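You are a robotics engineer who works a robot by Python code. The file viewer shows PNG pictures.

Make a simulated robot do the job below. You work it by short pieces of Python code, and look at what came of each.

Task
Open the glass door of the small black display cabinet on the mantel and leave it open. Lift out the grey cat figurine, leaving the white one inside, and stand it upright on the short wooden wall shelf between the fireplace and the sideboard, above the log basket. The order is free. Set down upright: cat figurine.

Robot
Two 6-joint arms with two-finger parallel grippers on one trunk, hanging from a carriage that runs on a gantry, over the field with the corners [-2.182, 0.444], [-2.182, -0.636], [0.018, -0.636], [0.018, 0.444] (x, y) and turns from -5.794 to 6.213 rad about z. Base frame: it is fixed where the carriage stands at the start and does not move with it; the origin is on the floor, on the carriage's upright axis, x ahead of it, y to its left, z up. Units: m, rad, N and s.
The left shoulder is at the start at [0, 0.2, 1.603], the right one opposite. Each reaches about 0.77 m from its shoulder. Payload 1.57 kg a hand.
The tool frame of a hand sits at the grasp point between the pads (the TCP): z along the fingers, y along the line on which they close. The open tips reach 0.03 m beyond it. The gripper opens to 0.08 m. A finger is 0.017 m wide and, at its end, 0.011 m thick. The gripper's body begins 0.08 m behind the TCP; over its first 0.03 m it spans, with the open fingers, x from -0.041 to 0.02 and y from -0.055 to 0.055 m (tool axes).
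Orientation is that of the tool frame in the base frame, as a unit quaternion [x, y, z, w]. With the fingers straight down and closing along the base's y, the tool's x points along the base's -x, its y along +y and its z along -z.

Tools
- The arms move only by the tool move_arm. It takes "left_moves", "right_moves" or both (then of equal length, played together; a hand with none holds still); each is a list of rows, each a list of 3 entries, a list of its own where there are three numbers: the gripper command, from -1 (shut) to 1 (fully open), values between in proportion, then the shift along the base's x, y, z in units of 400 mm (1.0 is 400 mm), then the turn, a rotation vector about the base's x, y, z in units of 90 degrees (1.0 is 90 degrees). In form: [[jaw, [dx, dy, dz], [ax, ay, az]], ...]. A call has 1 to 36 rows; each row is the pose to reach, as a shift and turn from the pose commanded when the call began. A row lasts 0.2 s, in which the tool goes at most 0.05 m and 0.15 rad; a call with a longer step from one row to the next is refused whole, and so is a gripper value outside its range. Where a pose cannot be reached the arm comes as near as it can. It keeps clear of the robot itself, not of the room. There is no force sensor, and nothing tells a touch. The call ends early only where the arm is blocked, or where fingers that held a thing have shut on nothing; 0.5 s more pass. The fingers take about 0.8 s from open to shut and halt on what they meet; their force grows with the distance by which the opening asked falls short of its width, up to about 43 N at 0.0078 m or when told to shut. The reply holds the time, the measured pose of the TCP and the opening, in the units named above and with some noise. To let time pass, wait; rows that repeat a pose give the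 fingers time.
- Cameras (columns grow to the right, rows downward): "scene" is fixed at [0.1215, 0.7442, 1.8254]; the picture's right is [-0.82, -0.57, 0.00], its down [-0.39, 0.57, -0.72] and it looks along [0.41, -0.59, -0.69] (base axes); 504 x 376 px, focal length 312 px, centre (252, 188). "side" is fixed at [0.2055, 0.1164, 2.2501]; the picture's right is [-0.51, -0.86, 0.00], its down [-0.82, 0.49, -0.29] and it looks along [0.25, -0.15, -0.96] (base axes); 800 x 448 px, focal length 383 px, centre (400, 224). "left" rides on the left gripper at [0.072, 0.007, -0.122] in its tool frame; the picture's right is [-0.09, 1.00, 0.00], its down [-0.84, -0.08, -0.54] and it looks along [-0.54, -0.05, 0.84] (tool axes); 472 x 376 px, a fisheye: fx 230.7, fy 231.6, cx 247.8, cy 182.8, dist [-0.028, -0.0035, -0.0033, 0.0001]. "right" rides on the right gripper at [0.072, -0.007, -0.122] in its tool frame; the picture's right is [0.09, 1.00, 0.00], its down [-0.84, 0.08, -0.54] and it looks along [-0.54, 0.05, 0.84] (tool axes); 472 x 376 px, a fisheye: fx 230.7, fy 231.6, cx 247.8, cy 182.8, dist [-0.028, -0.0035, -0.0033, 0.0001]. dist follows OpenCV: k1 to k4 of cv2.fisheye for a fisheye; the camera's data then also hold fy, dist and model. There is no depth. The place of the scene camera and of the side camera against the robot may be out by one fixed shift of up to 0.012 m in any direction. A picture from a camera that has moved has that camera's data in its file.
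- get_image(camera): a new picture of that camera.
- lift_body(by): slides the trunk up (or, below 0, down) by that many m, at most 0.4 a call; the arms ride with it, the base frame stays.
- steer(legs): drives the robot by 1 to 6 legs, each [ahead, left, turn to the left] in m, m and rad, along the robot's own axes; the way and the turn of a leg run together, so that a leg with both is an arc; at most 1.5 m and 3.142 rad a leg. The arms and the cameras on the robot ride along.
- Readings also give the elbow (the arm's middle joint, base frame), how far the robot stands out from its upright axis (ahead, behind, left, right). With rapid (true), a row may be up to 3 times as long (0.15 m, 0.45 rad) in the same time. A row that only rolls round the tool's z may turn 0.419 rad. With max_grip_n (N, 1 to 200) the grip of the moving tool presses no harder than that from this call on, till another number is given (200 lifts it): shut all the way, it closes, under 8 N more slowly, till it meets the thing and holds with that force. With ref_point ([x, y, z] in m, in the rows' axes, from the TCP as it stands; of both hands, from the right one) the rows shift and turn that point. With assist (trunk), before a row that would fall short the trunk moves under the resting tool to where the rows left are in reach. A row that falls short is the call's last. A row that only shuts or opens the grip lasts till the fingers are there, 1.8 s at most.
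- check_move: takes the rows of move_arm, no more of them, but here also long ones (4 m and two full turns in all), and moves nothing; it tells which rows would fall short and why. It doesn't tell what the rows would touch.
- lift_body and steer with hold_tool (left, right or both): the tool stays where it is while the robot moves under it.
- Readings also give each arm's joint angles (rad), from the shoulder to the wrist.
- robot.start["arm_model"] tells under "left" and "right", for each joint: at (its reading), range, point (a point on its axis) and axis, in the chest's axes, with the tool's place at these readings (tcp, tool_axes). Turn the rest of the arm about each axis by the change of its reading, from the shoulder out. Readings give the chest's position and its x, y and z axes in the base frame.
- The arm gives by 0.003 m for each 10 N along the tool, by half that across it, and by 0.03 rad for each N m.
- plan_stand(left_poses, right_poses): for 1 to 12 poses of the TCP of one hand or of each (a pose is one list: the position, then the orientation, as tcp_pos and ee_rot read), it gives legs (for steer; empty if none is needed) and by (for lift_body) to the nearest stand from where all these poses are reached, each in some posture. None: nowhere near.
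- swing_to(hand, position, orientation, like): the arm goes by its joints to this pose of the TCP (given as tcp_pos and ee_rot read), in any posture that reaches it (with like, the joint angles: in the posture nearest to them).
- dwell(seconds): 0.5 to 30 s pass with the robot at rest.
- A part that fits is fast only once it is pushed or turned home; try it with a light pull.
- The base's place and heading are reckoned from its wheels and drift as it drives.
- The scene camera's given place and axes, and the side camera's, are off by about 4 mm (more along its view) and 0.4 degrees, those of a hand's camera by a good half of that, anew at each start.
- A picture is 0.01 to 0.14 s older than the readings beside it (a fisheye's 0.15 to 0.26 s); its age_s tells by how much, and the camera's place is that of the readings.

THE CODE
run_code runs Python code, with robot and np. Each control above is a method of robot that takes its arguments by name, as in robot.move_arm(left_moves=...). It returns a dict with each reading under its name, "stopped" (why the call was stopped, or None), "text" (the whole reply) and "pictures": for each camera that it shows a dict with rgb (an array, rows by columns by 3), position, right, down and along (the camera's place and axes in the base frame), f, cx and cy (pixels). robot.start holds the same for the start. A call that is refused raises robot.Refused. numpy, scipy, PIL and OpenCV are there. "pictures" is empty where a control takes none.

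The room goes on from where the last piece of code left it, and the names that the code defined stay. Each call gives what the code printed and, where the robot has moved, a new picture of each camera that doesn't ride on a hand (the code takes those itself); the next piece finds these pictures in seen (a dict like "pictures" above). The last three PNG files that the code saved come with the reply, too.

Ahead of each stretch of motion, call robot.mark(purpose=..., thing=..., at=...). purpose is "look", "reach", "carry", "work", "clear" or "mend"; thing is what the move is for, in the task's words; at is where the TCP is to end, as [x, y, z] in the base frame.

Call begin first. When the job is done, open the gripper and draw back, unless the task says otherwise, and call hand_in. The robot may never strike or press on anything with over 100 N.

Request:
begin()

```text
The code runs in /workdir/runs/start0.
time_s: 0.0
left_tcp_pos: [0.3222, 0.2008, 1.0011]
left_ee_rot: [0.0, 0.969, 0.001, 0.248]
left_opening: 0.08
left_joint angles: [0.0, -0.117, 0.0, 1.389, 0.0, -0.771, 0.0]
left_elbow: [-0.002, 0.1988, 1.2987]
right_tcp_pos: [0.3369, -0.0039, 0.9999]
right_ee_rot: [0.0, 1.0, 0.0, 0.0]
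right_opening: 0.08
right_joint angles: [-0.525, 0.674, 0.0, 0.286, 0.0, -0.96, 0.525]
right_elbow: [0.1868, -0.0918, 1.3879]
trunk travel left (down, up): [-0.603, 0.033]
robot x, y, heading: [-0.0007, 0.0007, -0.001]
stands out: [0.386, 0.094, 0.263, 0.286]
chest position: [0.0, -0.0007, 1.6031]
chest axes: [[1.0, 0.0, 0.0], [0.0, 1.0, 0.0], [0.0, 0.0, 1.0]]
at 0 s; pictures: scene, side
```

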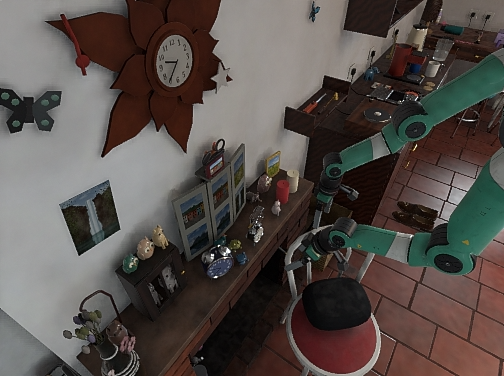

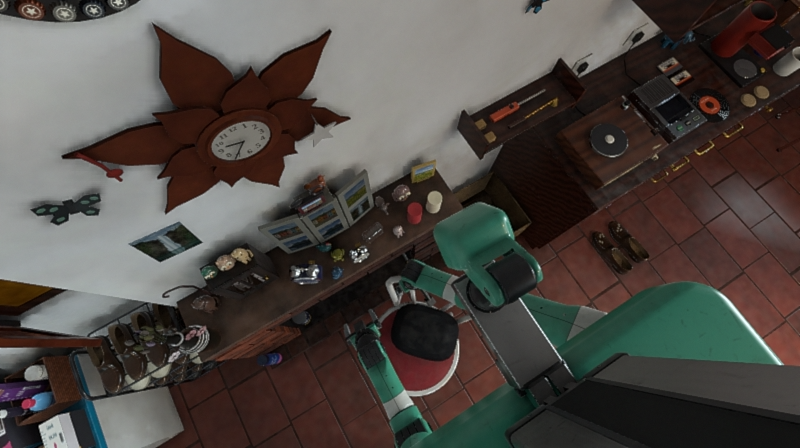

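```python
from PIL import Image
import cv2, json
S=robot.start
print(S.keys())
print(S['arm_model'])
P={}
for c in ['scene','side','left','right']:
    r=robot.get_image(camera=c)
    p=r['pictures'][c]; P[c]=p
    print(c,{k:v for k,v in p.items() if k!='rgb'})
def crop(p,box,s,name):
    im=Image.fromarray(p['rgb']).crop(box); im=im.resize((int(im.width*s),int(im.height*s)),Image.BICUBIC); im.save(name)
crop(P['scene'],(90,200,250,350),6,'a.png')
crop(P['left'],(0,0,472,376),2,'b.png')
crop(P['right'],(0,0,472,376),2,'c.png')
```

```text
dict_keys(['stopped', 'text', 'time_s', 'left_tcp_pos', 'left_ee_rot', 'left_opening', 'left_joint angles', 'left_elbow', 'right_tcp_pos', 'right_ee_rot', 'right_opening', 'right_joint angles', 'right_elbow', 'trunk travel left (down, up)', 'robot x, y, heading', 'stands out', 'chest position', 'chest axes', 'pictures', 'arm_model'])
{'left': {'at': [0.00052, -0.11641, 0.0, 1.38841, 0.00017, -0.77161, -0.00017], 'range': [[-1.8675, 1.8675], [-1.15192, 2.16421], [0.0, 0.0], [0.03491, 2.56563], [-2.86234, 2.86234], [-0.95993, 2.00713], [-3.00197, 3.00197]], 'point': [[0.0, 0.1996, 0.0952], [0.0, 0.1996, 0.0], [-0.0106, 0.1996, -0.0902], [-0.002, 0.1996, -0.3047], [0.06, 0.1996, -0.3588], [0.2128, 0.1997, -0.4059], [0.2464, 0.1997, -0.4673]], 'axis': [[0.0, 0.0, 1.0], [0.0006, -1.0, 0.0], [0.0, 0.0, 0.0], [0.0006, -1.0, 0.0], [-0.9557, -0.0005, 0.2944], [0.0006, -1.0, 0.0002], [-0.4797, -0.0001, 0.8774]], 'slides': [False, False, False, False, False, False, False], 'tcp': [0.3208, 0.1997, -0.6033], 'tool_axes': [[-0.8774, -0.0004, -0.4797], [-0.0005, 1.0, -0.0001], [0.4797, 0.0001, -0.8774]]}, 'right': {'at': [-0.52482, 0.673, 0.0, 0.28711, 0.0, -0.95993, 0.52482], 'range': [[-1.8675, 1.8675], [-1.15192, 2.16421], [0.0, 0.0], [0.03491, 2.56563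], [-2.86234, 2.86234], [-0.95993, 2.00713], [-3.00197, 3.00197]], 'point': [[0.0, -0.1996, 0.0952], [0.0, -0.1996, 0.0], [0.049, -0.1712, -0.071], [0.186, -0.0919, -0.216], [0.2228, -0.0706, -0.2865], [0.3361, -0.005, -0.3782], [0.3361, -0.005, -0.4482]], 'axis': [[0.0, 0.0, -1.0], [0.5011, -0.8654, 0.0], [0.0, 0.0, 0.0], [0.5011, -0.8654, 0.0], [0.7089, 0.4105, -0.5735], [0.5011, -0.8654, 0.0], [0.0001, 0.0, -1.0]], 'slides': [False, False, False, False, False, False, False], 'tcp': [0.3361, -0.005, -0.6032], 'tool_axes': [[-1.0, -0.0001, -0.0001], [-0.0001, 1.0, 0.0], [0.0001, 0.0, -1.0]]}}
scene {'position': array([0.1215, 0.7442, 1.8254]), 'right': array([-0.8228, -0.5683,  0.    ]), 'down': array([-0.393 ,  0.5691, -0.7223]), 'along': array([ 0.4104, -0.5943, -0.6916]), 'f': 312.5, 'cx': 252.0, 'cy': 188.0, 'age_s': 0.104}
side {'position': array([0.2055, 0.1164, 2.2501]), 'right': array([-0.5124, -0.8587,  0.    ]), 'down': array([-0.8209,  0.4899, -0.2936]), 'along': array([ 0.2521, -0.1505, -0.9559]), 'f': 383.3, 'cx': 400.0, 'cy': 224.0, 'age_s': 0.073}
left {'position': array([0.1992, 0.2054, 1.0708]), 'right': array([0.0806, 0.9958, 0.0445]), 'down': array([ 0.4734, -0.0775,  0.8774]), 'along': array([ 0.8771, -0.0497, -0.4776]), 'f': 230.7, 'cx': 247.8, 'cy': 182.8, 'fy': 231.6, 'dist': array([-0.028 , -0.0035, -0.0033,  0.0001]), 'model': 'fisheye', 'age_s': 0.204}
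right {'position': array([ 0.2616, -0.0118,  1.1213]), 'right': array([-9.240e-02,  9.957e-01,  2.000e-04]), 'down': array([0.8369, 0.0776, 0.5419]), 'along': array([ 0.5396,  0.0503, -0.8404]), 'f': 230.7, 'cx': 247.8, 'cy': 182.8, 'fy': 231.6, 'dist': array([-0.028 , -0.0035, -0.0033,  0.0001]), 'model': 'fisheye', 'age_s': 0.181}
at 0 s; pictures: a.png, b.png, c.png
```

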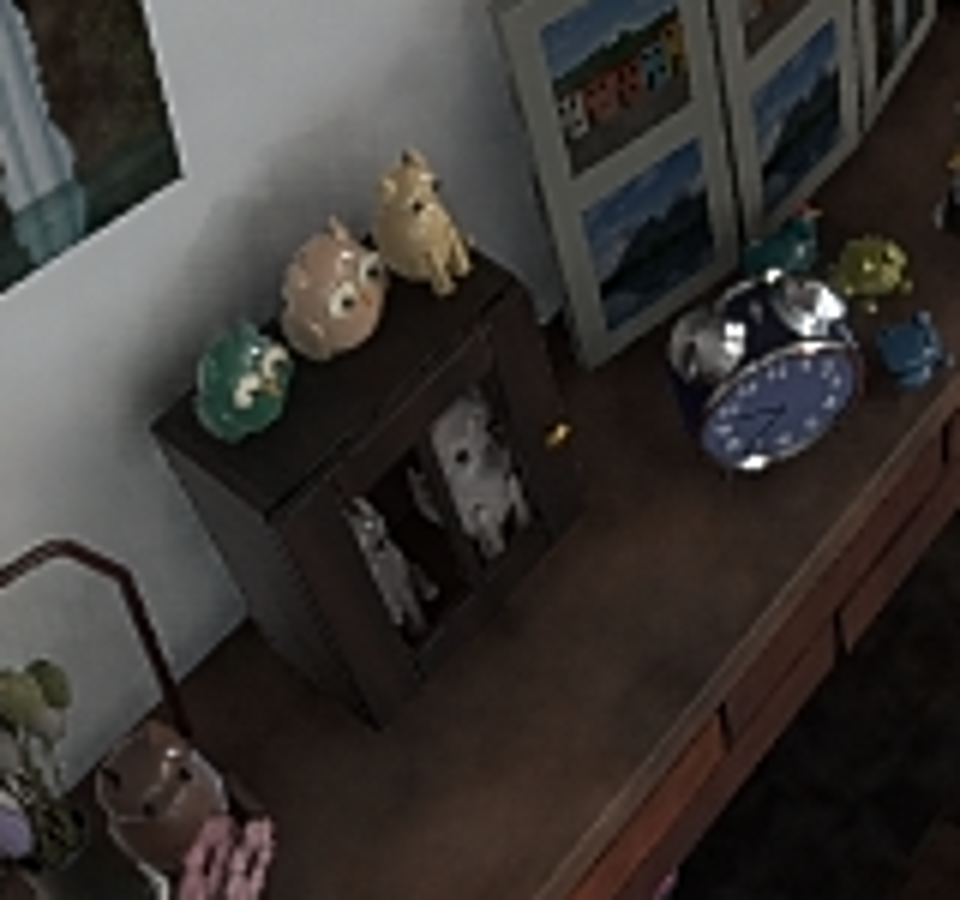

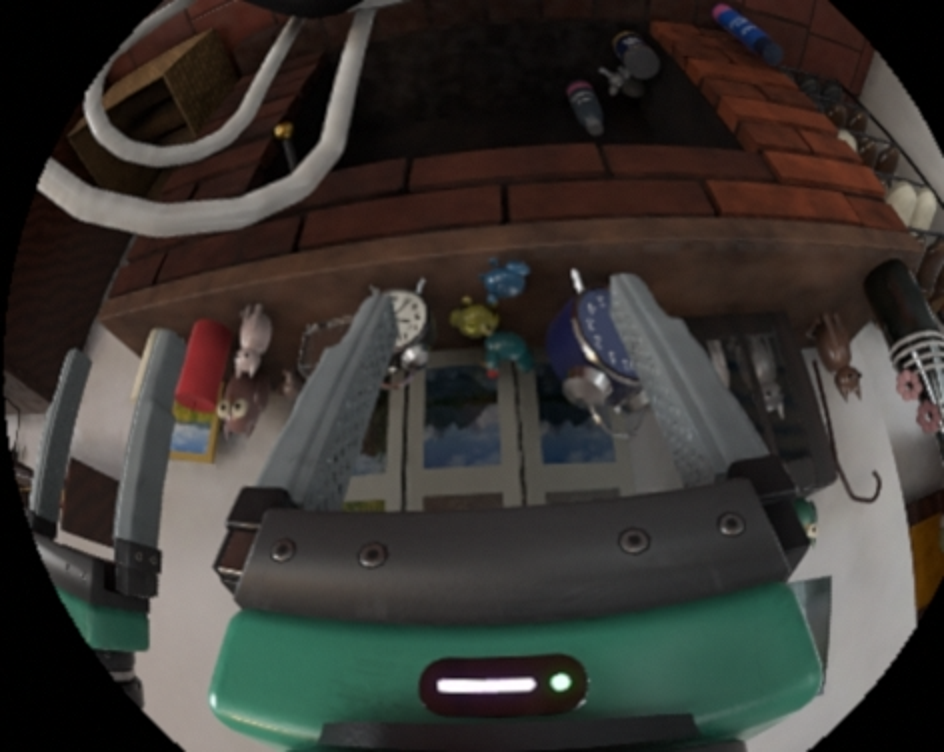

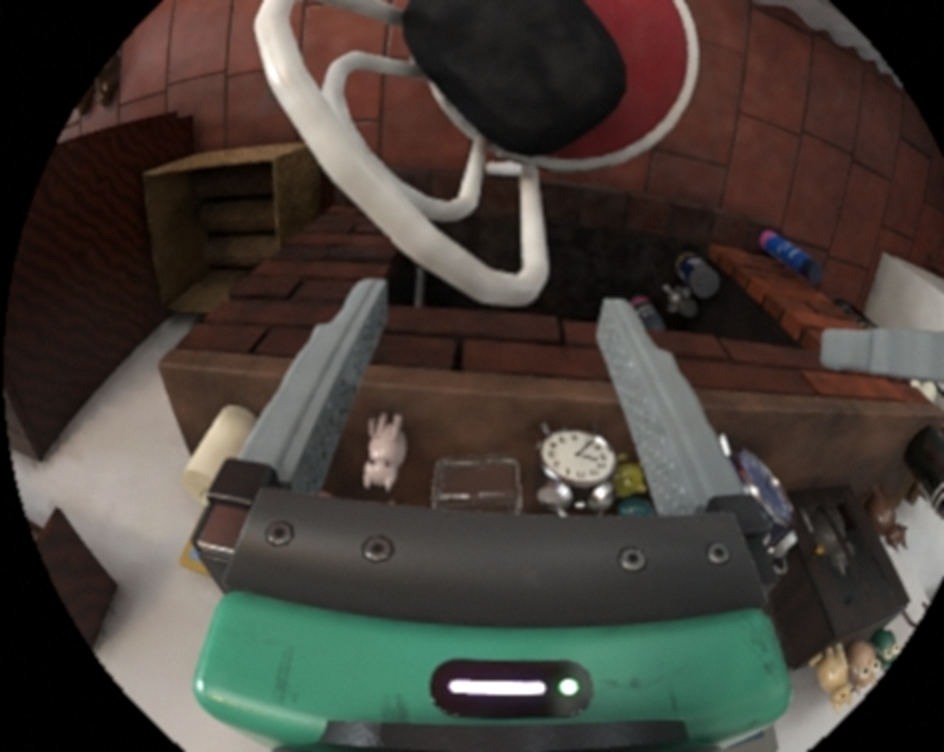

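```python
from scipy.spatial.transform import Rotation as Rot
def avg(c,n=8):
    ps=[robot.get_image(camera=c)['pictures'][c] for i in range(n)]
    p=dict(ps[-1]); p['rgbf']=np.mean([q['rgb'].astype(float) for q in ps],0); p['rgb']=p['rgbf'].round().astype(np.uint8)
    for k in ['position','right','down','along']:
        p[k]=np.mean([q[k] for q in ps],0)
    return p
def axes(p):
    M=np.array([p['right'],p['down'],p['along']]).T
    U,_,Vt=np.linalg.svd(M); return U@Vt
def ray(p,u,v):
    x=(u-p['cx'])/p['f']; y=(v-p['cy'])/p.get('fy',p['f'])
    if p.get('model')=='fisheye':
        td=np.hypot(x,y); k=p['dist']; t=td
        for i in range(30):
            t=td/(1+k[0]*t**2+k[1]*t**4+k[2]*t**6+k[3]*t**8)
        d=np.array([np.sin(t)*x/td,np.sin(t)*y/td,np.cos(t)])
    else:
        d=np.array([x,y,1.]); d/=np.linalg.norm(d)
    return np.array(p['position']),axes(p)@d
def proj(p,X):
    X=np.atleast_2d(np.array(X,float)); d=(X-p['position'])@axes(p)
    if p.get('model')=='fisheye':
        r=np.hypot(d[:,0],d[:,1])+1e-12; t=np.arctan2(r,d[:,2]); k=p['dist']
        td=t*(1+k[0]*t**2+k[1]*t**4+k[2]*t**6+k[3]*t**8)
        x=td*d[:,0]/r; y=td*d[:,1]/r
    else:
        x=d[:,0]/d[:,2]; y=d[:,1]/d[:,2]
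    return np.stack([p['cx']+p['f']*x,p['cy']+p.get('fy',p['f'])*y],1)
def tri(obs):
    A=np.zeros((3,3));b=np.zeros(3)
    for p,u,v in obs:
        o,d=ray(p,u,v); M=np.eye(3)-np.outer(d,d); A+=M;b+=M@o
    X=np.linalg.solve(A,b)
    return X.round(4),[ (proj(p,X)[0]-[u,v]).round(1).tolist() for p,u,v in obs]
def onplane(p,u,v,ax,val):
    o,d=ray(p,u,v); return (o+d*(val-o[ax])/d[ax]).round(4)
from PIL import ImageDraw
def crop(p,box,s,name,g=0.65,pts=None,lines=None,tick=10):
    a=p.get('rgbf',p['rgb'].astype(float)); a=(255*(np.clip(a,0,255)/255)**g).astype(np.uint8)
    im=Image.fromarray(a).crop(box); im=im.resize((int(im.width*s),int(im.height*s)),Image.BICUBIC)
    d=ImageDraw.Draw(im)
    f=lambda u,v:((u-box[0]+0.5)*s,(v-box[1]+0.5)*s)
    for u in range(-(-box[0]//tick)*tick,box[2],tick):
        x,_=f(u,0); d.line([x,0,x,6],fill='yellow'); d.text((x+2,6),str(u),fill='yellow')
    for v in range(-(-box[1]//tick)*tick,box[3],tick):
        _,y=f(0,v); d.line([0,y,6,y],fill='yellow'); d.text((8,y-5),str(v),fill='yellow')
    if pts is not None:
        for u,v in proj(p,pts):
            x,y=f(u,v); d.ellipse([x-2,y-2,x+2,y+2],outline='red')
    if lines is not None:
        for a_,b_ in lines:
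            q=proj(p,np.linspace(a_,b_,12)); d.line([f(u,v) for u,v in q],fill=(0,255,0))
    im.save(name)
    return lambda x,y:(p,x/s+box[0]-0.5,y/s+box[1]-0.5)
P0={c:avg(c) for c in ['scene','side','left','right']}
A=crop(P0['scene'],(100,215,200,330),9,'a.png')
B=crop(P0['side'],(190,230,300,320),9,'b.png')
C=crop(P0['left'],(330,130,440,270),7,'c.png')
```

```text
at 0 s; pictures: a.png, b.png, c.png
```

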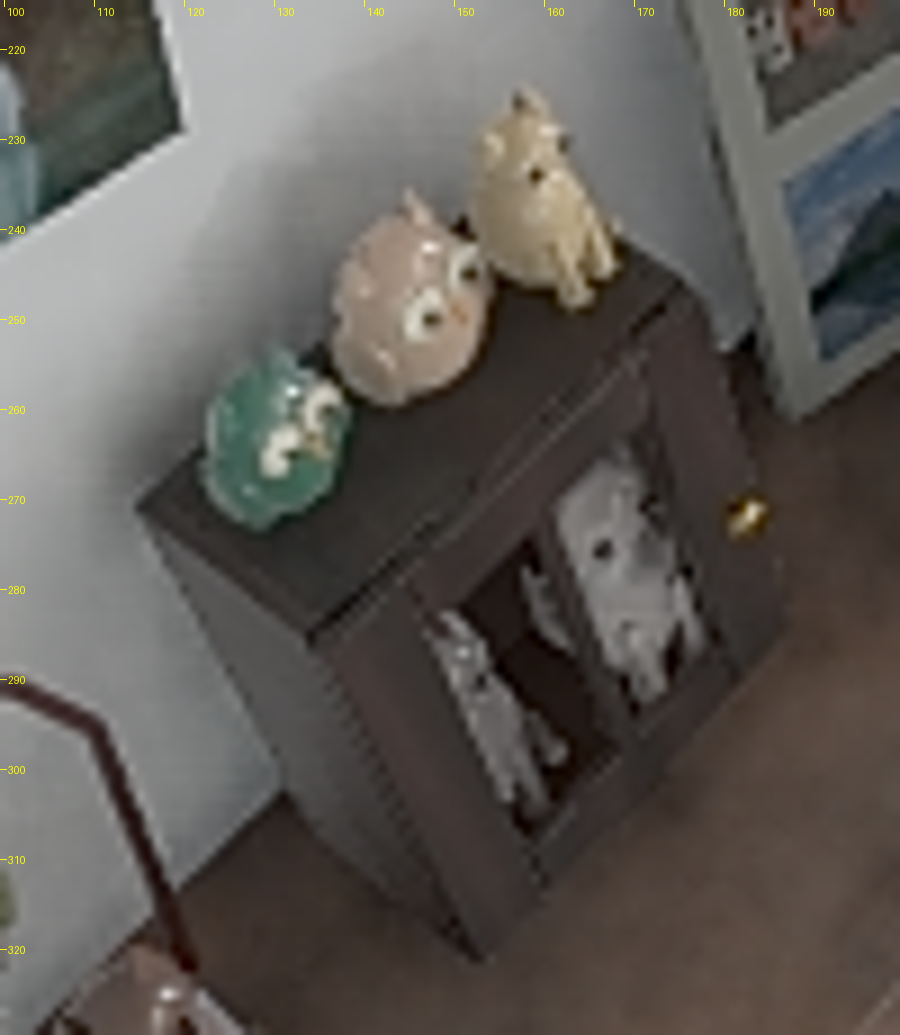

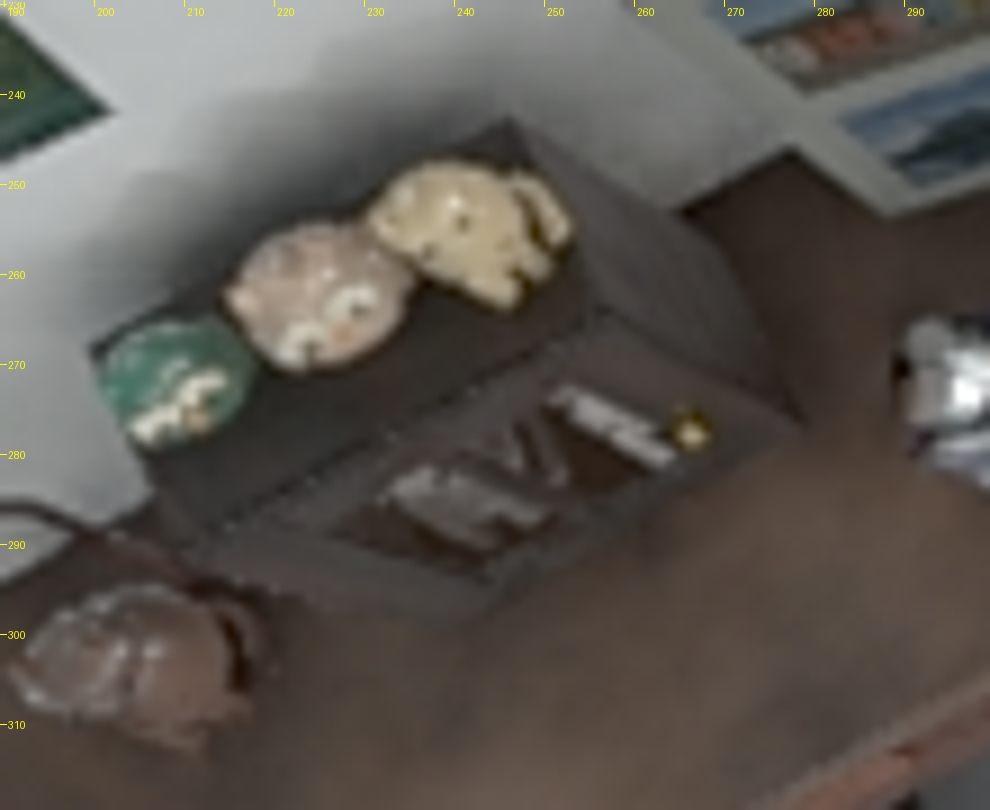

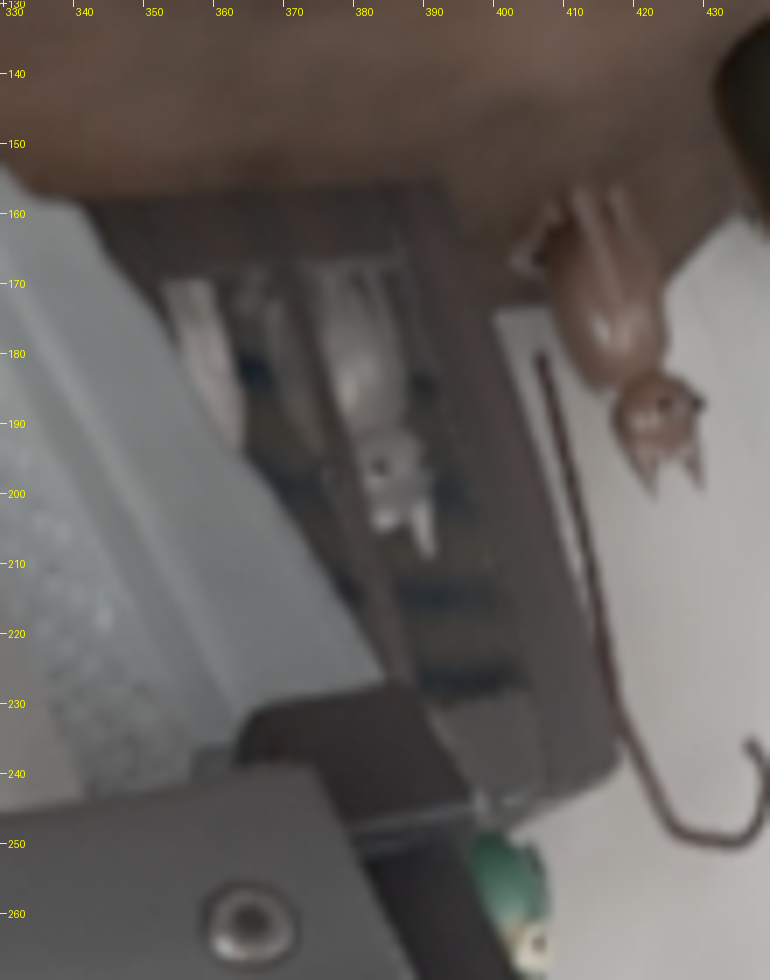

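```python
print('knob',tri([A(747,517),B(690,433)]))
print('top back left',tri([A(135,508),B(88,352)]))
print('top front left (body)',tri([A(305,635),B(200,535)]))
print('top front right',tri([A(682,285),B(592,305)]))
print('door bottom left',tri([A(487,962),B(460,625),C(443,178)]))
print('door bottom right',tri([A(792,622),B(805,425)]))
print('door top left',tri([A(318,648),B(207,550),C(620,765)]))
print('pic corner',tri([A(185,130),B(115,112)]))
print('frame corner',tri([A(797,424),B(890,218)]))
print('grey ear',tri([A(450,615),B(425,473),C(385,530)]))
D=crop(P0['right'],(370,215,465,355),7,'c.png')
E=crop(P0['scene'],(270,60,380,160),9,'a.png')
F=crop(P0['side'],(445,45,605,175),6,'b.png')
```

```text
knob (array([0.6354, 0.4127, 0.8933]), [[-0.1, -0.0], [0.1, 0.1]])
top back left (array([0.7404, 0.5646, 1.0059]), [[0.3, 0.1], [-0.3, -0.1]])
top front left (body) (array([0.6634, 0.5602, 0.9946]), [[0.9, 0.3], [-0.7, -0.4]])
top front right (array([0.6594, 0.3983, 1.0053]), [[-0.6, -0.3], [0.6, 0.4]])
door bottom left (array([0.6469, 0.5615, 0.7777]), [[0.5, -0.4], [-1.3, 1.1], [-1.5, 0.1]])
door bottom right (array([0.6516, 0.3951, 0.7738]), [[0.0, 0.0], [-0.0, -0.0]])
door top left (array([0.6504, 0.5616, 1.0053]), [[1.2, -0.3], [-1.9, 1.2], [-1.7, 0.1]])
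pic corner (array([0.769 , 0.4882, 1.1057]), [[-0.2, -0.1], [0.2, 0.1]])
frame corner (array([0.7153, 0.3241, 0.7729]), [[0.0, 0.0], [-0.0, -0.0]])
grey ear (array([0.6785, 0.5074, 0.9039]), [[2.0, 2.0], [-1.2, -1.6], [-0.2, 1.1]])
at 0 s; pictures: c.png, a.png, b.png
```

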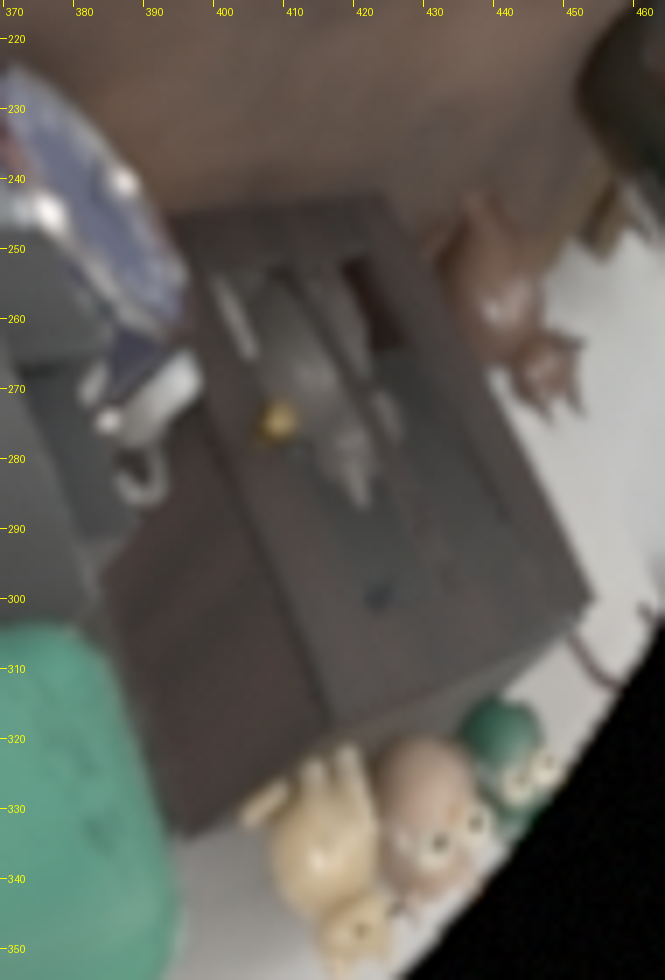

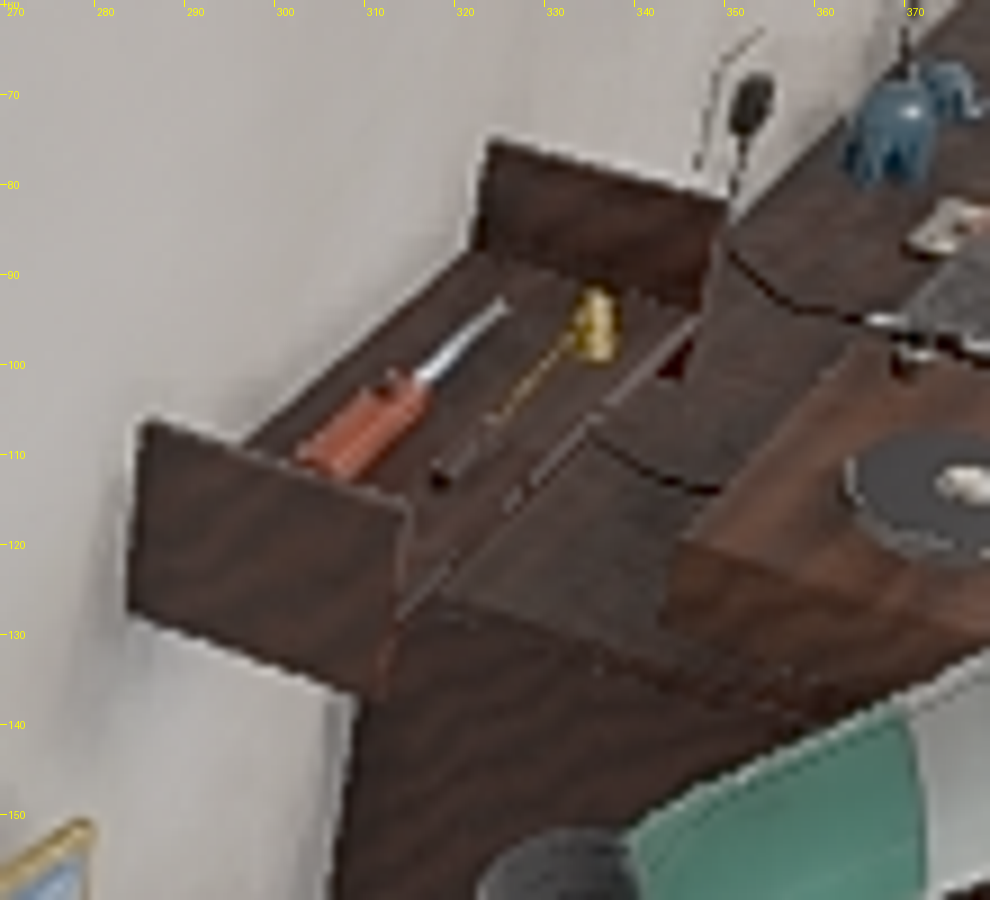

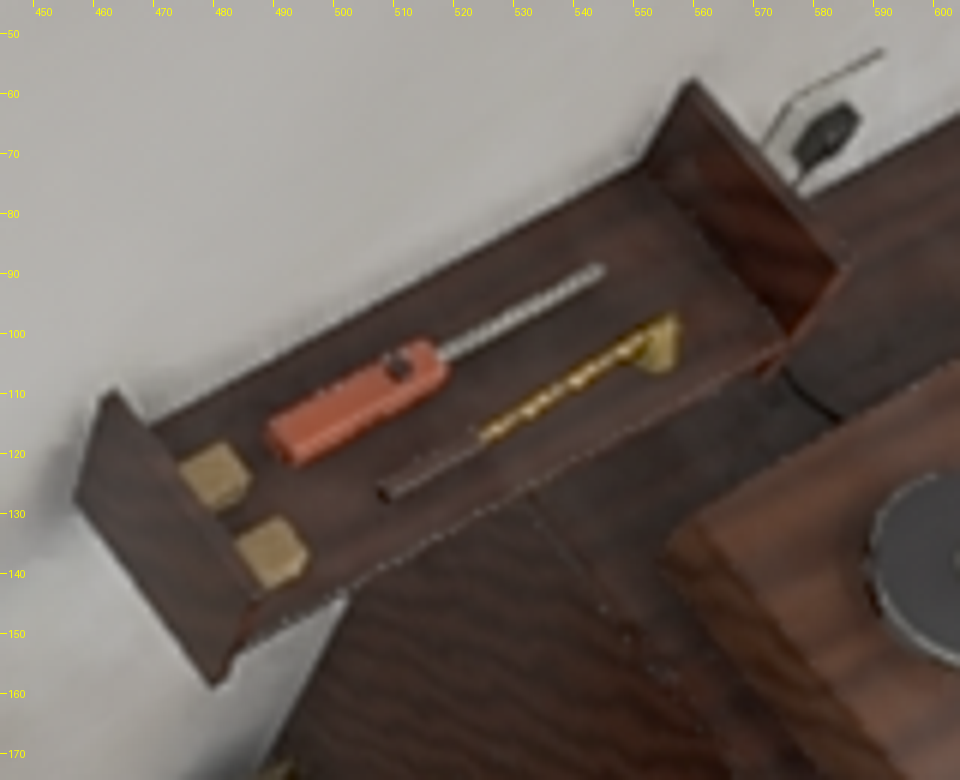

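```python
print('knob',tri([A(747,517),B(690,433),D(278,422)]))
for n,a,b in [('near top back',(143,422),(108,390)),('near top front',(412,508),(258,602)),('near bot back',(125,610),(72,497)),('near bot front',(385,702),(213,690)),
 ('far top back',(490,140),(692,78)),('far top front',(733,205),(842,270)),('far shelf back',(470,250),(640,170)),('far shelf front',(700,315),(788,342)),
 ('lighter tip',(505,300),(603,268)),('lighter neck',(422,378),(442,358)),('snuff end',(440,482),(383,495)),('snuff mid',(490,422),(480,437)),('snuff bell',(595,325),(660,345))]:
    print(n,tri([E(*a),F(*b)]))
def ortho(p,z,xr,yr,res,name,g=0.65,step=0.05):
    # top view: up = +x, left = +y
    xs=np.arange(xr[1],xr[0],-res); ys=np.arange(yr[1],yr[0],-res)
    Y,X=np.meshgrid(ys,xs); q=proj(p,np.stack([X.ravel(),Y.ravel(),np.full(X.size,z)],1)).astype(np.float32)
    a=p.get('rgbf',p['rgb'].astype(float)); a=(255*(np.clip(a,0,255)/255)**g).astype(np.uint8)
    im=Image.fromarray(cv2.remap(a,q[:,0].reshape(X.shape),q[:,1].reshape(X.shape),cv2.INTER_CUBIC)); d=ImageDraw.Draw(im)
    for x in np.arange(np.ceil(xr[0]/step)*step,xr[1],step):
        r=(xr[1]-x)/res; d.text((0,r),'%.2f'%x,fill='yellow')
        for y in np.arange(np.ceil(yr[0]/step)*step,yr[1],step):
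            c=(yr[1]-y)/res; d.ellipse([c-1,r-1,c+1,r+1],fill='cyan'); d.text((c,0),'%.2f'%y,fill='yellow')
    im.save(name)
ortho(P0['side'],0.775,(0.3,0.85),(0.0,0.9),0.0008,'a.png')
ortho(P0['scene'],0.775,(0.3,0.85),(0.0,0.9),0.0008,'b.png')
G=crop(P0['scene'],(40,100,420,376),3,'c.png',tick=20)
```

```text
knob (array([0.6353, 0.4129, 0.8924]), [[-0.1, 0.2], [0.1, 0.2], [-0.2, 0.4]])
near top back (array([ 0.7729, -0.4843,  1.0566]), [[-0.3, -0.1], [0.3, 0.3]])
near top front (array([ 0.6088, -0.4778,  1.0621]), [[-0.2, -0.1], [0.2, 0.2]])
near bot back (array([ 0.7727, -0.4788,  0.9407]), [[-0.4, -0.2], [0.4, 0.4]])
near bot front (array([ 0.6102, -0.479 ,  0.9419]), [[-0.8, -0.3], [0.8, 0.8]])
far top back (array([ 0.7747, -0.9263,  1.0529]), [[-0.3, -0.1], [0.3, 0.3]])
far top front (array([ 0.6104, -0.9122,  1.0593]), [[-0.7, -0.2], [0.8, 0.8]])
far shelf back (array([ 0.7679, -0.91  ,  0.9863]), [[0.0, 0.0], [-0.0, -0.0]])
far shelf front (array([ 0.6131, -0.9118,  0.9859]), [[-0.4, -0.1], [0.4, 0.4]])
lighter tip (array([ 0.7121, -0.8332,  1.0003]), [[-0.3, -0.1], [0.4, 0.4]])
lighter neck (array([ 0.7065, -0.7011,  1.0078]), [[-0.6, -0.2], [0.6, 0.6]])
snuff end (array([ 0.6521, -0.6201,  0.9949]), [[-0.4, -0.1], [0.4, 0.4]])
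snuff mid (array([ 0.655 , -0.6944,  0.9973]), [[-0.1, -0.0], [0.1, 0.1]])
snuff bell (array([ 0.6481, -0.8259,  1.0047]), [[-0.1, -0.0], [0.1, 0.1]])
at 0 s; pictures: a.png, b.png, c.png
```

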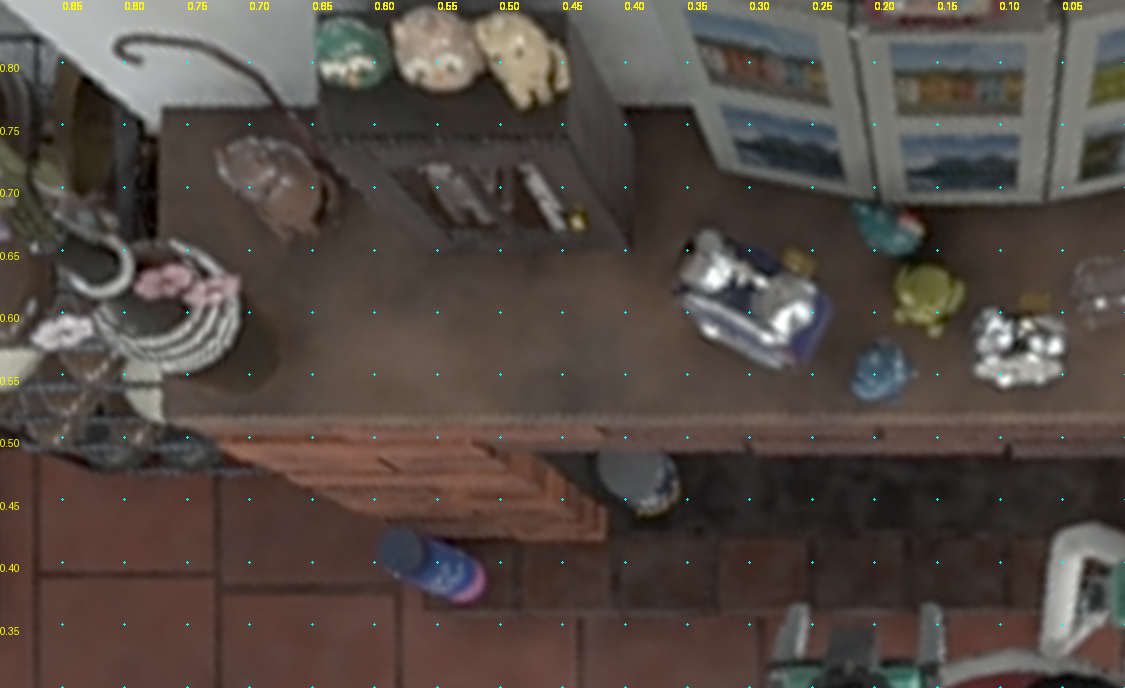

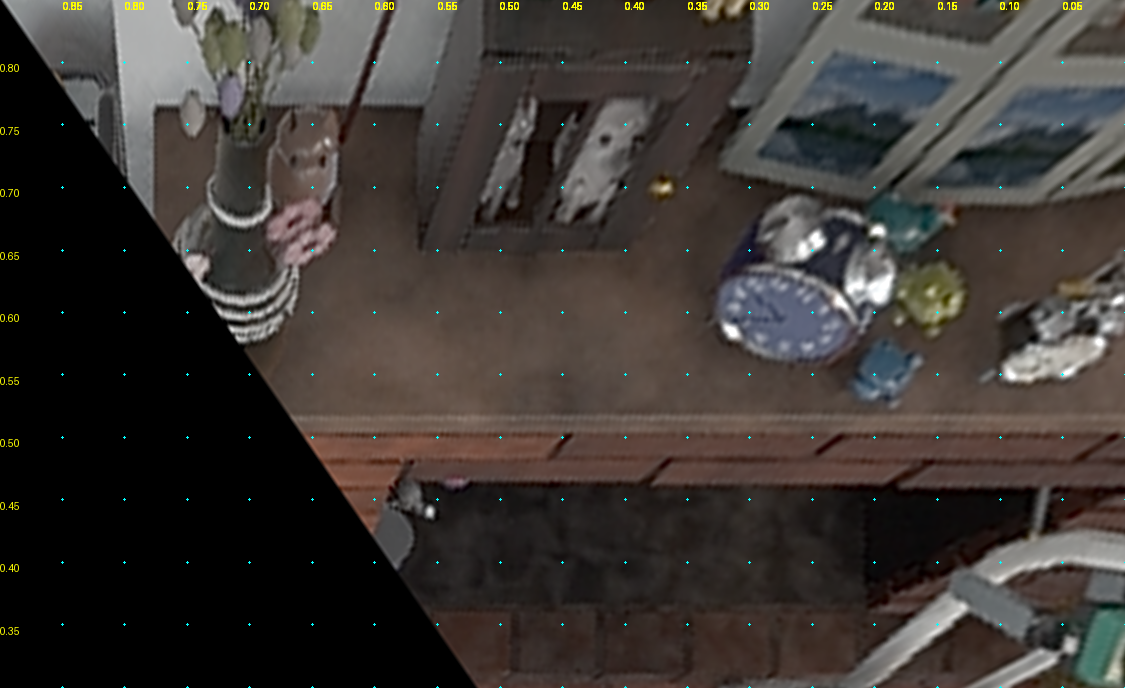

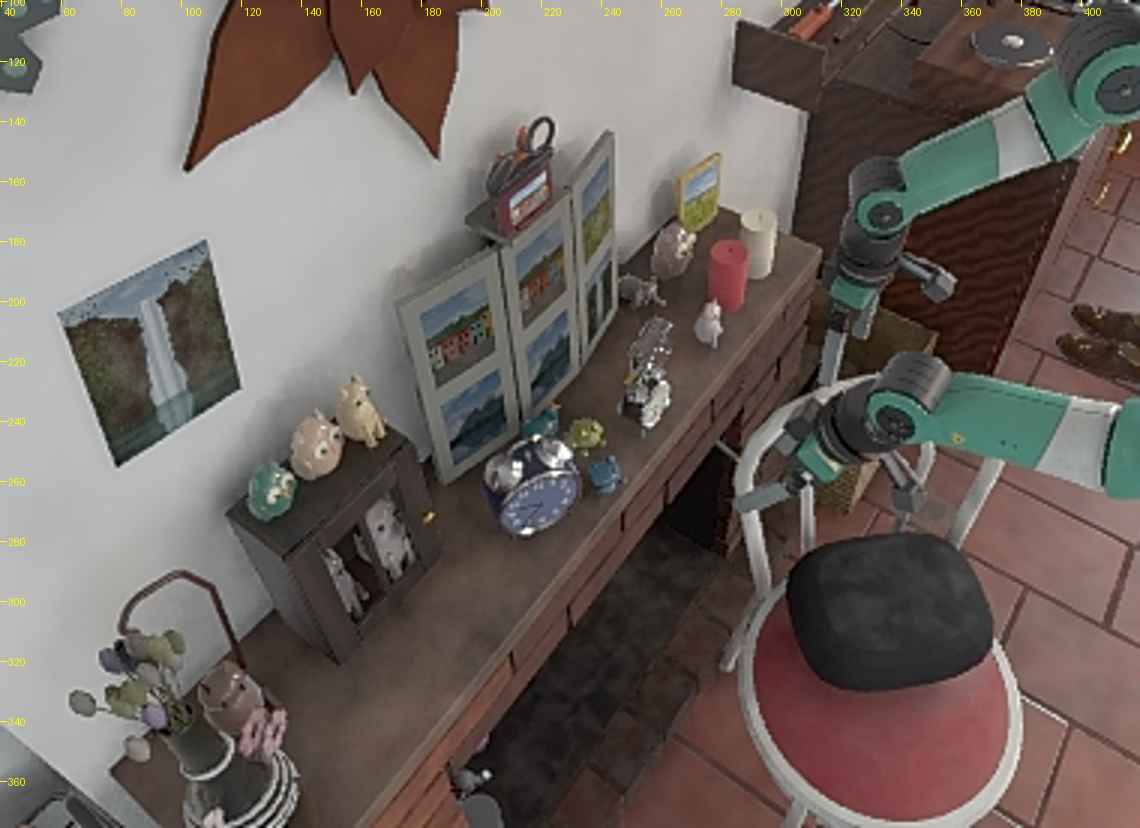

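```python
ortho(P0['side'],0.988,(0.55,0.85),(-1.0,-0.42),0.0006,'a.png',step=0.025)
H=crop(P0['side'],(140,220,500,448),3,'b.png',tick=20)
I=crop(P0['left'],(0,0,472,376),2.5,'c.png',tick=20)
AM=S['arm_model']
def fk(h,q,chest=np.array([0,0,1.6031]),CR=np.eye(3),pts=False):
    m=AM[h]; R=np.eye(3); t=np.zeros(3); out=[]
    for i in range(7):
        a=np.array(m['axis'][i]); p=np.array(m['point'][i]); out.append(chest+CR@(R@p+t))
        if np.linalg.norm(a)<.5: continue
        Ri=Rot.from_rotvec(a/np.linalg.norm(a)*(q[i]-m['at'][i])).as_matrix()
        t=R@(p-Ri@p)+t; R=R@Ri
    pos=chest+CR@(R@np.array(m['tcp'])+t); M=CR@R@np.array(m['tool_axes']).T
    return (pos,M,np.array(out)) if pts else (pos,M)
from scipy.optimize import least_squares
IDX=[0,1,3,4,5,6]
def ik(h,pos,M,q0,chest=np.array([0,0,1.6031]),CR=np.eye(3)):
    rg=np.array(AM[h]['range'])[IDX]
    def f(x):
        q=np.zeros(7); q[IDX]=x; p,m=fk(h,q,chest,CR)
        return np.r_[p-pos,0.2*Rot.from_matrix(m@M.T).as_rotvec()]
    r=least_squares(f,np.clip(np.array(q0)[IDX],rg[:,0]+1e-4,rg[:,1]-1e-4),bounds=(rg[:,0],rg[:,1]))
    q=np.zeros(7); q[IDX]=r.x; return q,np.linalg.norm(r.fun)
def ori(yaw,pitch,roll=0):
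    # yaw of fingers from +x (deg), pitch below horizontal, roll about fingers; roll 0: camera under the hand
    M0=np.array([[0,0,-1],[0,1,0],[1,0,0.]]).T
    return Rot.from_euler('ZY',[yaw,pitch],degrees=True).as_matrix()@M0@Rot.from_euler('z',roll,degrees=True).as_matrix()
print(ori(0,61).round(2), fk('left',S['left_joint angles']))
print(fk('left',np.zeros(7),pts=True))
```

```text
[[-0.87  0.    0.48]
 [ 0.    1.    0.  ]
 [-0.48  0.   -0.87]] (array([0.32074063, 0.19955985, 0.99986715]), array([[-8.77107320e-01, -7.91263305e-05,  4.80235107e-01],
       [ 8.08799387e-06,  1.00000013e+00, -3.08767090e-05],
       [-4.80235108e-01, -1.91150569e-05, -8.77107235e-01]]))
(array([-2.91216993e-05,  1.99533762e-01,  8.40144316e-01]), array([[-9.99971502e-01, -1.35421921e-04, -6.16201440e-05],
       [-4.87468779e-05,  1.00000012e+00, -7.12229828e-05],
       [ 6.16636219e-05, -1.91051926e-05, -9.99971425e-01]]), array([[ 0.00000000e+00,  1.99600000e-01,  1.69830000e+00],
       [ 0.00000000e+00,  1.99600000e-01,  1.60310000e+00],
       [-5.17749584e-05,  1.99606356e-01,  1.51227931e+00],
       [ 3.34036064e-02,  1.99603872e-01,  1.30022991e+00],
       [-4.83593366e-05,  1.99563996e-01,  1.22505163e+00],
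       [-8.16687807e-05,  1.99572318e-01,  1.06515711e+00],
       [-5.89247172e-05,  1.99560320e-01,  9.95164825e-01]]))
at 0 s; pictures: a.png, b.png, c.png
```

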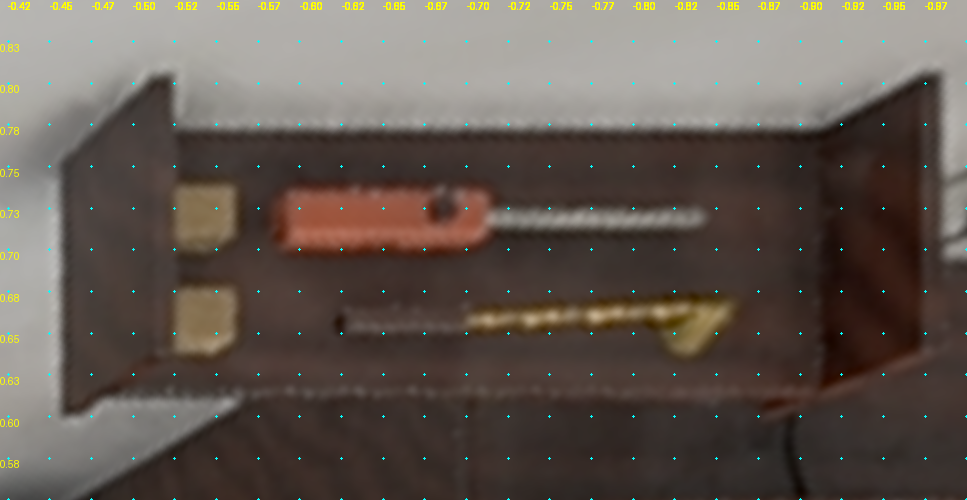

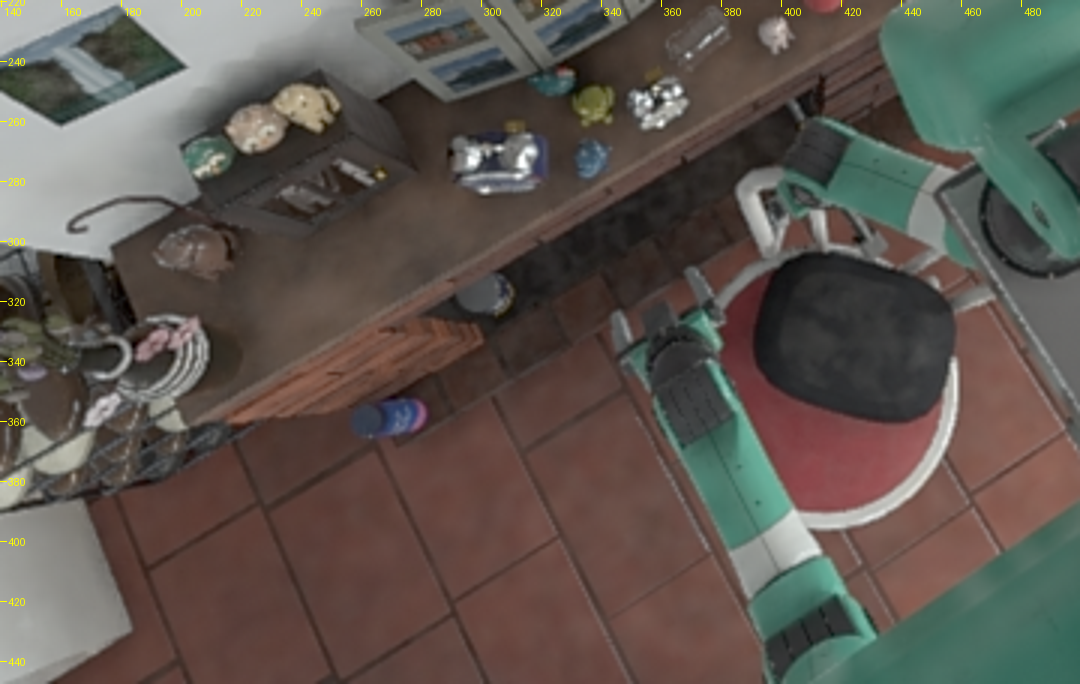

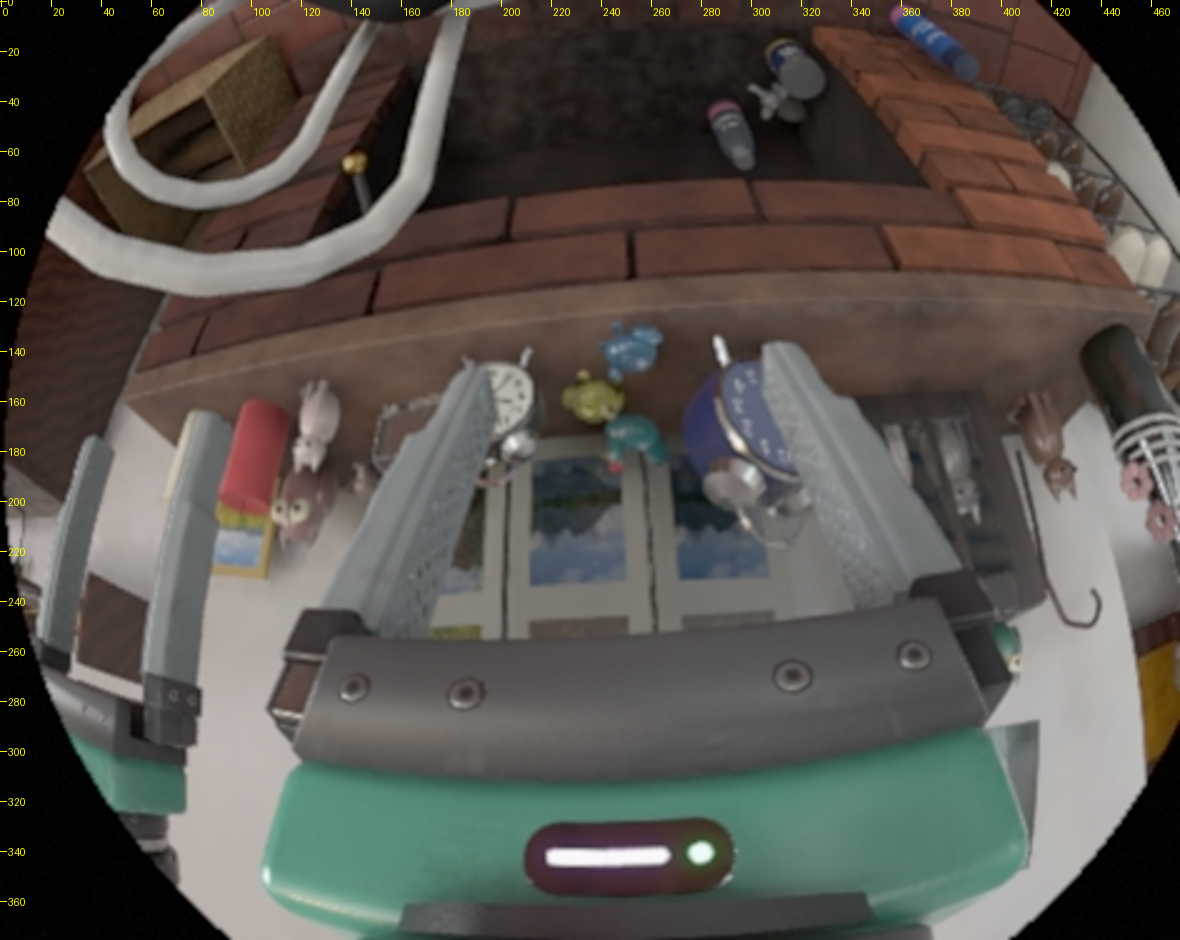

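```python
J=crop(P0['right'],(0,0,472,376),2.5,'c.png',tick=20)
# chair back: curve in right cam vs curve in left cam / scene
cr=[(665,300),(655,355),(620,362),(560,335),(470,262),(400,170),(350,80),(340,25)]
cl=[(452,40),(432,130),(415,185),(370,235),(310,262),(200,275),(120,258),(55,215)]
cl=np.concatenate([np.linspace(a,b,20) for a,b in zip(cl[:-1],cl[1:])])
for a in cr:
    best=min((tri([J(*a),I(*b)]) for b in cl),key=lambda t:np.abs(t[1]).sum()); print(a,best)
print('cushion',tri([G(890,605),H(855,335),J(640,65)]))
print('vase neck ring',tri([G(207,755),H(107,355)]))
print('pink flower',tri([G(272,730),H(182,335),I(1137,480)]),tri([G(252,733),H(152,345),I(1160,520)]))
print('vase base',onplane(*I(1105,326),2,0.775),onplane(*I(1080,350),2,0.775),onplane(*H(242,355),2,0.775))
print('bell',tri([G(507,475),H(470,155)]),tri([G(555,452),H(522,152),I(730,488)]))
def Rz(a): return Rot.from_euler('z',a).as_matrix()
HG=np.array([0.655,0.562,0.892]); KN=np.array([0.635,0.413,0.892])
def doorpose(th,yaw,roll,d=0.024):
    k=HG+Rz(-np.radians(th))@(KN-HG); M=ori(yaw,0,roll); return k-d*M[:,2],M
for hd,by,cz in [(-45,0.40,1.28),(-60,0.42,1.32),(-75,0.44,1.33),(-90,0.44,1.33)]:
    ch=np.array([0.01,by,cz]);CR=Rz(np.radians(hd)); print(hd,by,cz,'right hand',fk('right',S['right_joint angles'],ch,CR)[0].round(3))
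    q=np.array([-np.radians(hd),0,0,1,0,.5,0])
    for n,(p,M) in [('pre',doorpose(0,0,-90,0.09)),('k',doorpose(0,0,-90)),('55',doorpose(55,-10,-90)),('110',doorpose(112,-30,-90)),('back',doorpose(112,-30,-90,0.08)),('precat',(np.array([.5,.48,.9]),ori(8,18))),('cat',(np.array([.69,.513,.85]),ori(8,18)))]:
        q,e=ik('left',p,M,q,ch,CR); print('  ',n,q.round(2),round(e,4))
```

```text
(665, 300) (array([0.3346, 0.0146, 0.8774]), [[0.0, 0.1], [-0.1, -0.1]])
(655, 355) (array([0.4348, 0.0317, 0.6968]), [[-0.0, -0.0], [0.0, 0.0]])
(620, 362) (array([0.4721, 0.0071, 0.63  ]), [[-0.0, -0.0], [0.0, 0.0]])
(560, 335) (array([ 0.5824, -0.076 ,  0.2856]), [[0.0, 0.1], [-0.0, -0.0]])
(470, 262) (array([ 0.3321, -0.0814,  0.8406]), [[-0.0, -0.1], [0.1, 0.1]])
(400, 170) (array([ 0.2844, -0.1188,  0.8411]), [[0.1, 0.5], [-0.2, -0.2]])
(350, 80) (array([ 0.2473, -0.141 ,  0.8427]), [[4.4, 9.7], [-6.2, -2.7]])
(340, 25) (array([ 0.2327, -0.1262,  0.8655]), [[12.4, 18.7], [-14.2, -2.1]])
cushion (array([0.1877, 0.0011, 0.5155]), [[-0.6, -0.1], [0.3, 0.1], [0.2, -0.5]])
vase neck ring (array([0.5765, 0.7164, 0.9936]), [[-0.5, -0.1], [0.3, 0.2]])
pink flower (array([0.5734, 0.6677, 0.935 ]), [[0.7, 0.9], [-0.4, -0.0], [-0.7, 0.8]]) (array([0.567 , 0.6811, 0.9786]), [[0.3, -0.5], [-0.4, 0.3], [-0.1, -0.3]])
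vase base [0.5402 0.6926 0.775 ] [0.5822 0.6792 0.775 ] [0.5573 0.6791 0.775 ]
bell (array([0.6066, 0.3134, 0.8785]), [[0.1, 0.0], [-0.0, -0.0]]) (array([0.5734, 0.2604, 0.8954]), [[0.4, -0.9], [-1.1, 0.5], [-0.8, -1.3]])
-45 0.4 1.28 right hand [0.244 0.159 0.677]
   pre [ 0.14 -0.14  0.    1.5   1.29  0.68  0.35] 0.0
   k [0.29 0.04 0.   1.29 1.17 0.55 0.46] 0.0
   55 [ 0.75 -0.41  0.    1.7  -0.45  0.31  2.01] 0.0
   110 [ 1.73  0.05  0.    1.28 -1.55  1.48  2.9 ] 0.0
   back [ 1.87  0.06  0.    1.28 -1.58  1.61  2.91] 0.02
   precat [ 0.2  -0.35  0.    2.   -1.05 -0.82  1.14] 0.0
   cat [ 0.61  0.25  0.    1.14 -1.12 -0.33  1.2 ] 0.0
-60 0.42 1.32 right hand [0.174 0.126 0.717]
   pre [ 0.39 -0.2   0.    1.36  1.1   0.76  0.62] 0.0
   k [ 0.56 -0.02  0.    1.18  0.92  0.62  0.75] 0.0
   55 [ 1.22 -0.44  0.    1.52 -0.66  0.59  2.14] 0.0
   110 [ 1.87  0.    0.    1.16 -1.42  1.25  2.7 ] 0.069
   back [ 1.87 -0.15  0.    1.32 -1.35  1.1   2.68] 0.1185
   precat [ 0.46 -0.45  0.    1.89 -1.24 -0.73  1.41] 0.0
   cat [ 0.92  0.18  0.    1.06 -1.6  -0.25  1.68] 0.0
-75 0.44 1.33 right hand [0.092 0.114 0.727]
   pre [ 0.72 -0.28  0.    1.37  0.97  0.74  0.75] 0.0
   k [ 0.9  -0.1   0.    1.22  0.77  0.6   0.89] 0.0
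   55 [ 1.85 -0.44  0.    1.47 -1.04  0.87  2.4 ] 0.0
   110 [ 1.87 -0.24  0.    1.35 -1.    0.75  2.42] 0.1393
   back [ 1.87 -0.37  0.    1.43 -0.8   0.67  2.24] 0.1748
   precat [ 0.86 -0.54  0.    1.89 -1.33 -0.58  1.49] 0.0
   cat [ 1.28  0.11  0.    1.1  -1.79 -0.17  1.85] 0.0
-90 0.44 1.33 right hand [0.005 0.104 0.727]
   pre [ 1.33 -0.36  0.    1.43  0.47  0.55  1.16] 0.0
   k [ 1.42 -0.17  0.    1.28  0.33  0.48  1.27] 0.0
   55 [ 1.87 -0.46  0.    1.48 -0.51  0.62  2.  ] 0.0501
   110 [ 1.87 -0.35  0.    1.42 -0.17  0.51  1.72] 0.1979
   back [ 1.87 -0.46  0.    1.48  0.04  0.55  1.54] 0.2251
   precat [ 1.7  -0.59  0.    1.91 -0.14 -0.07  0.14] 0.0
   cat [ 1.73  0.1   0.    1.12 -0.48  0.04  0.47] 0.0
at 0 s; pictures: c.png
```

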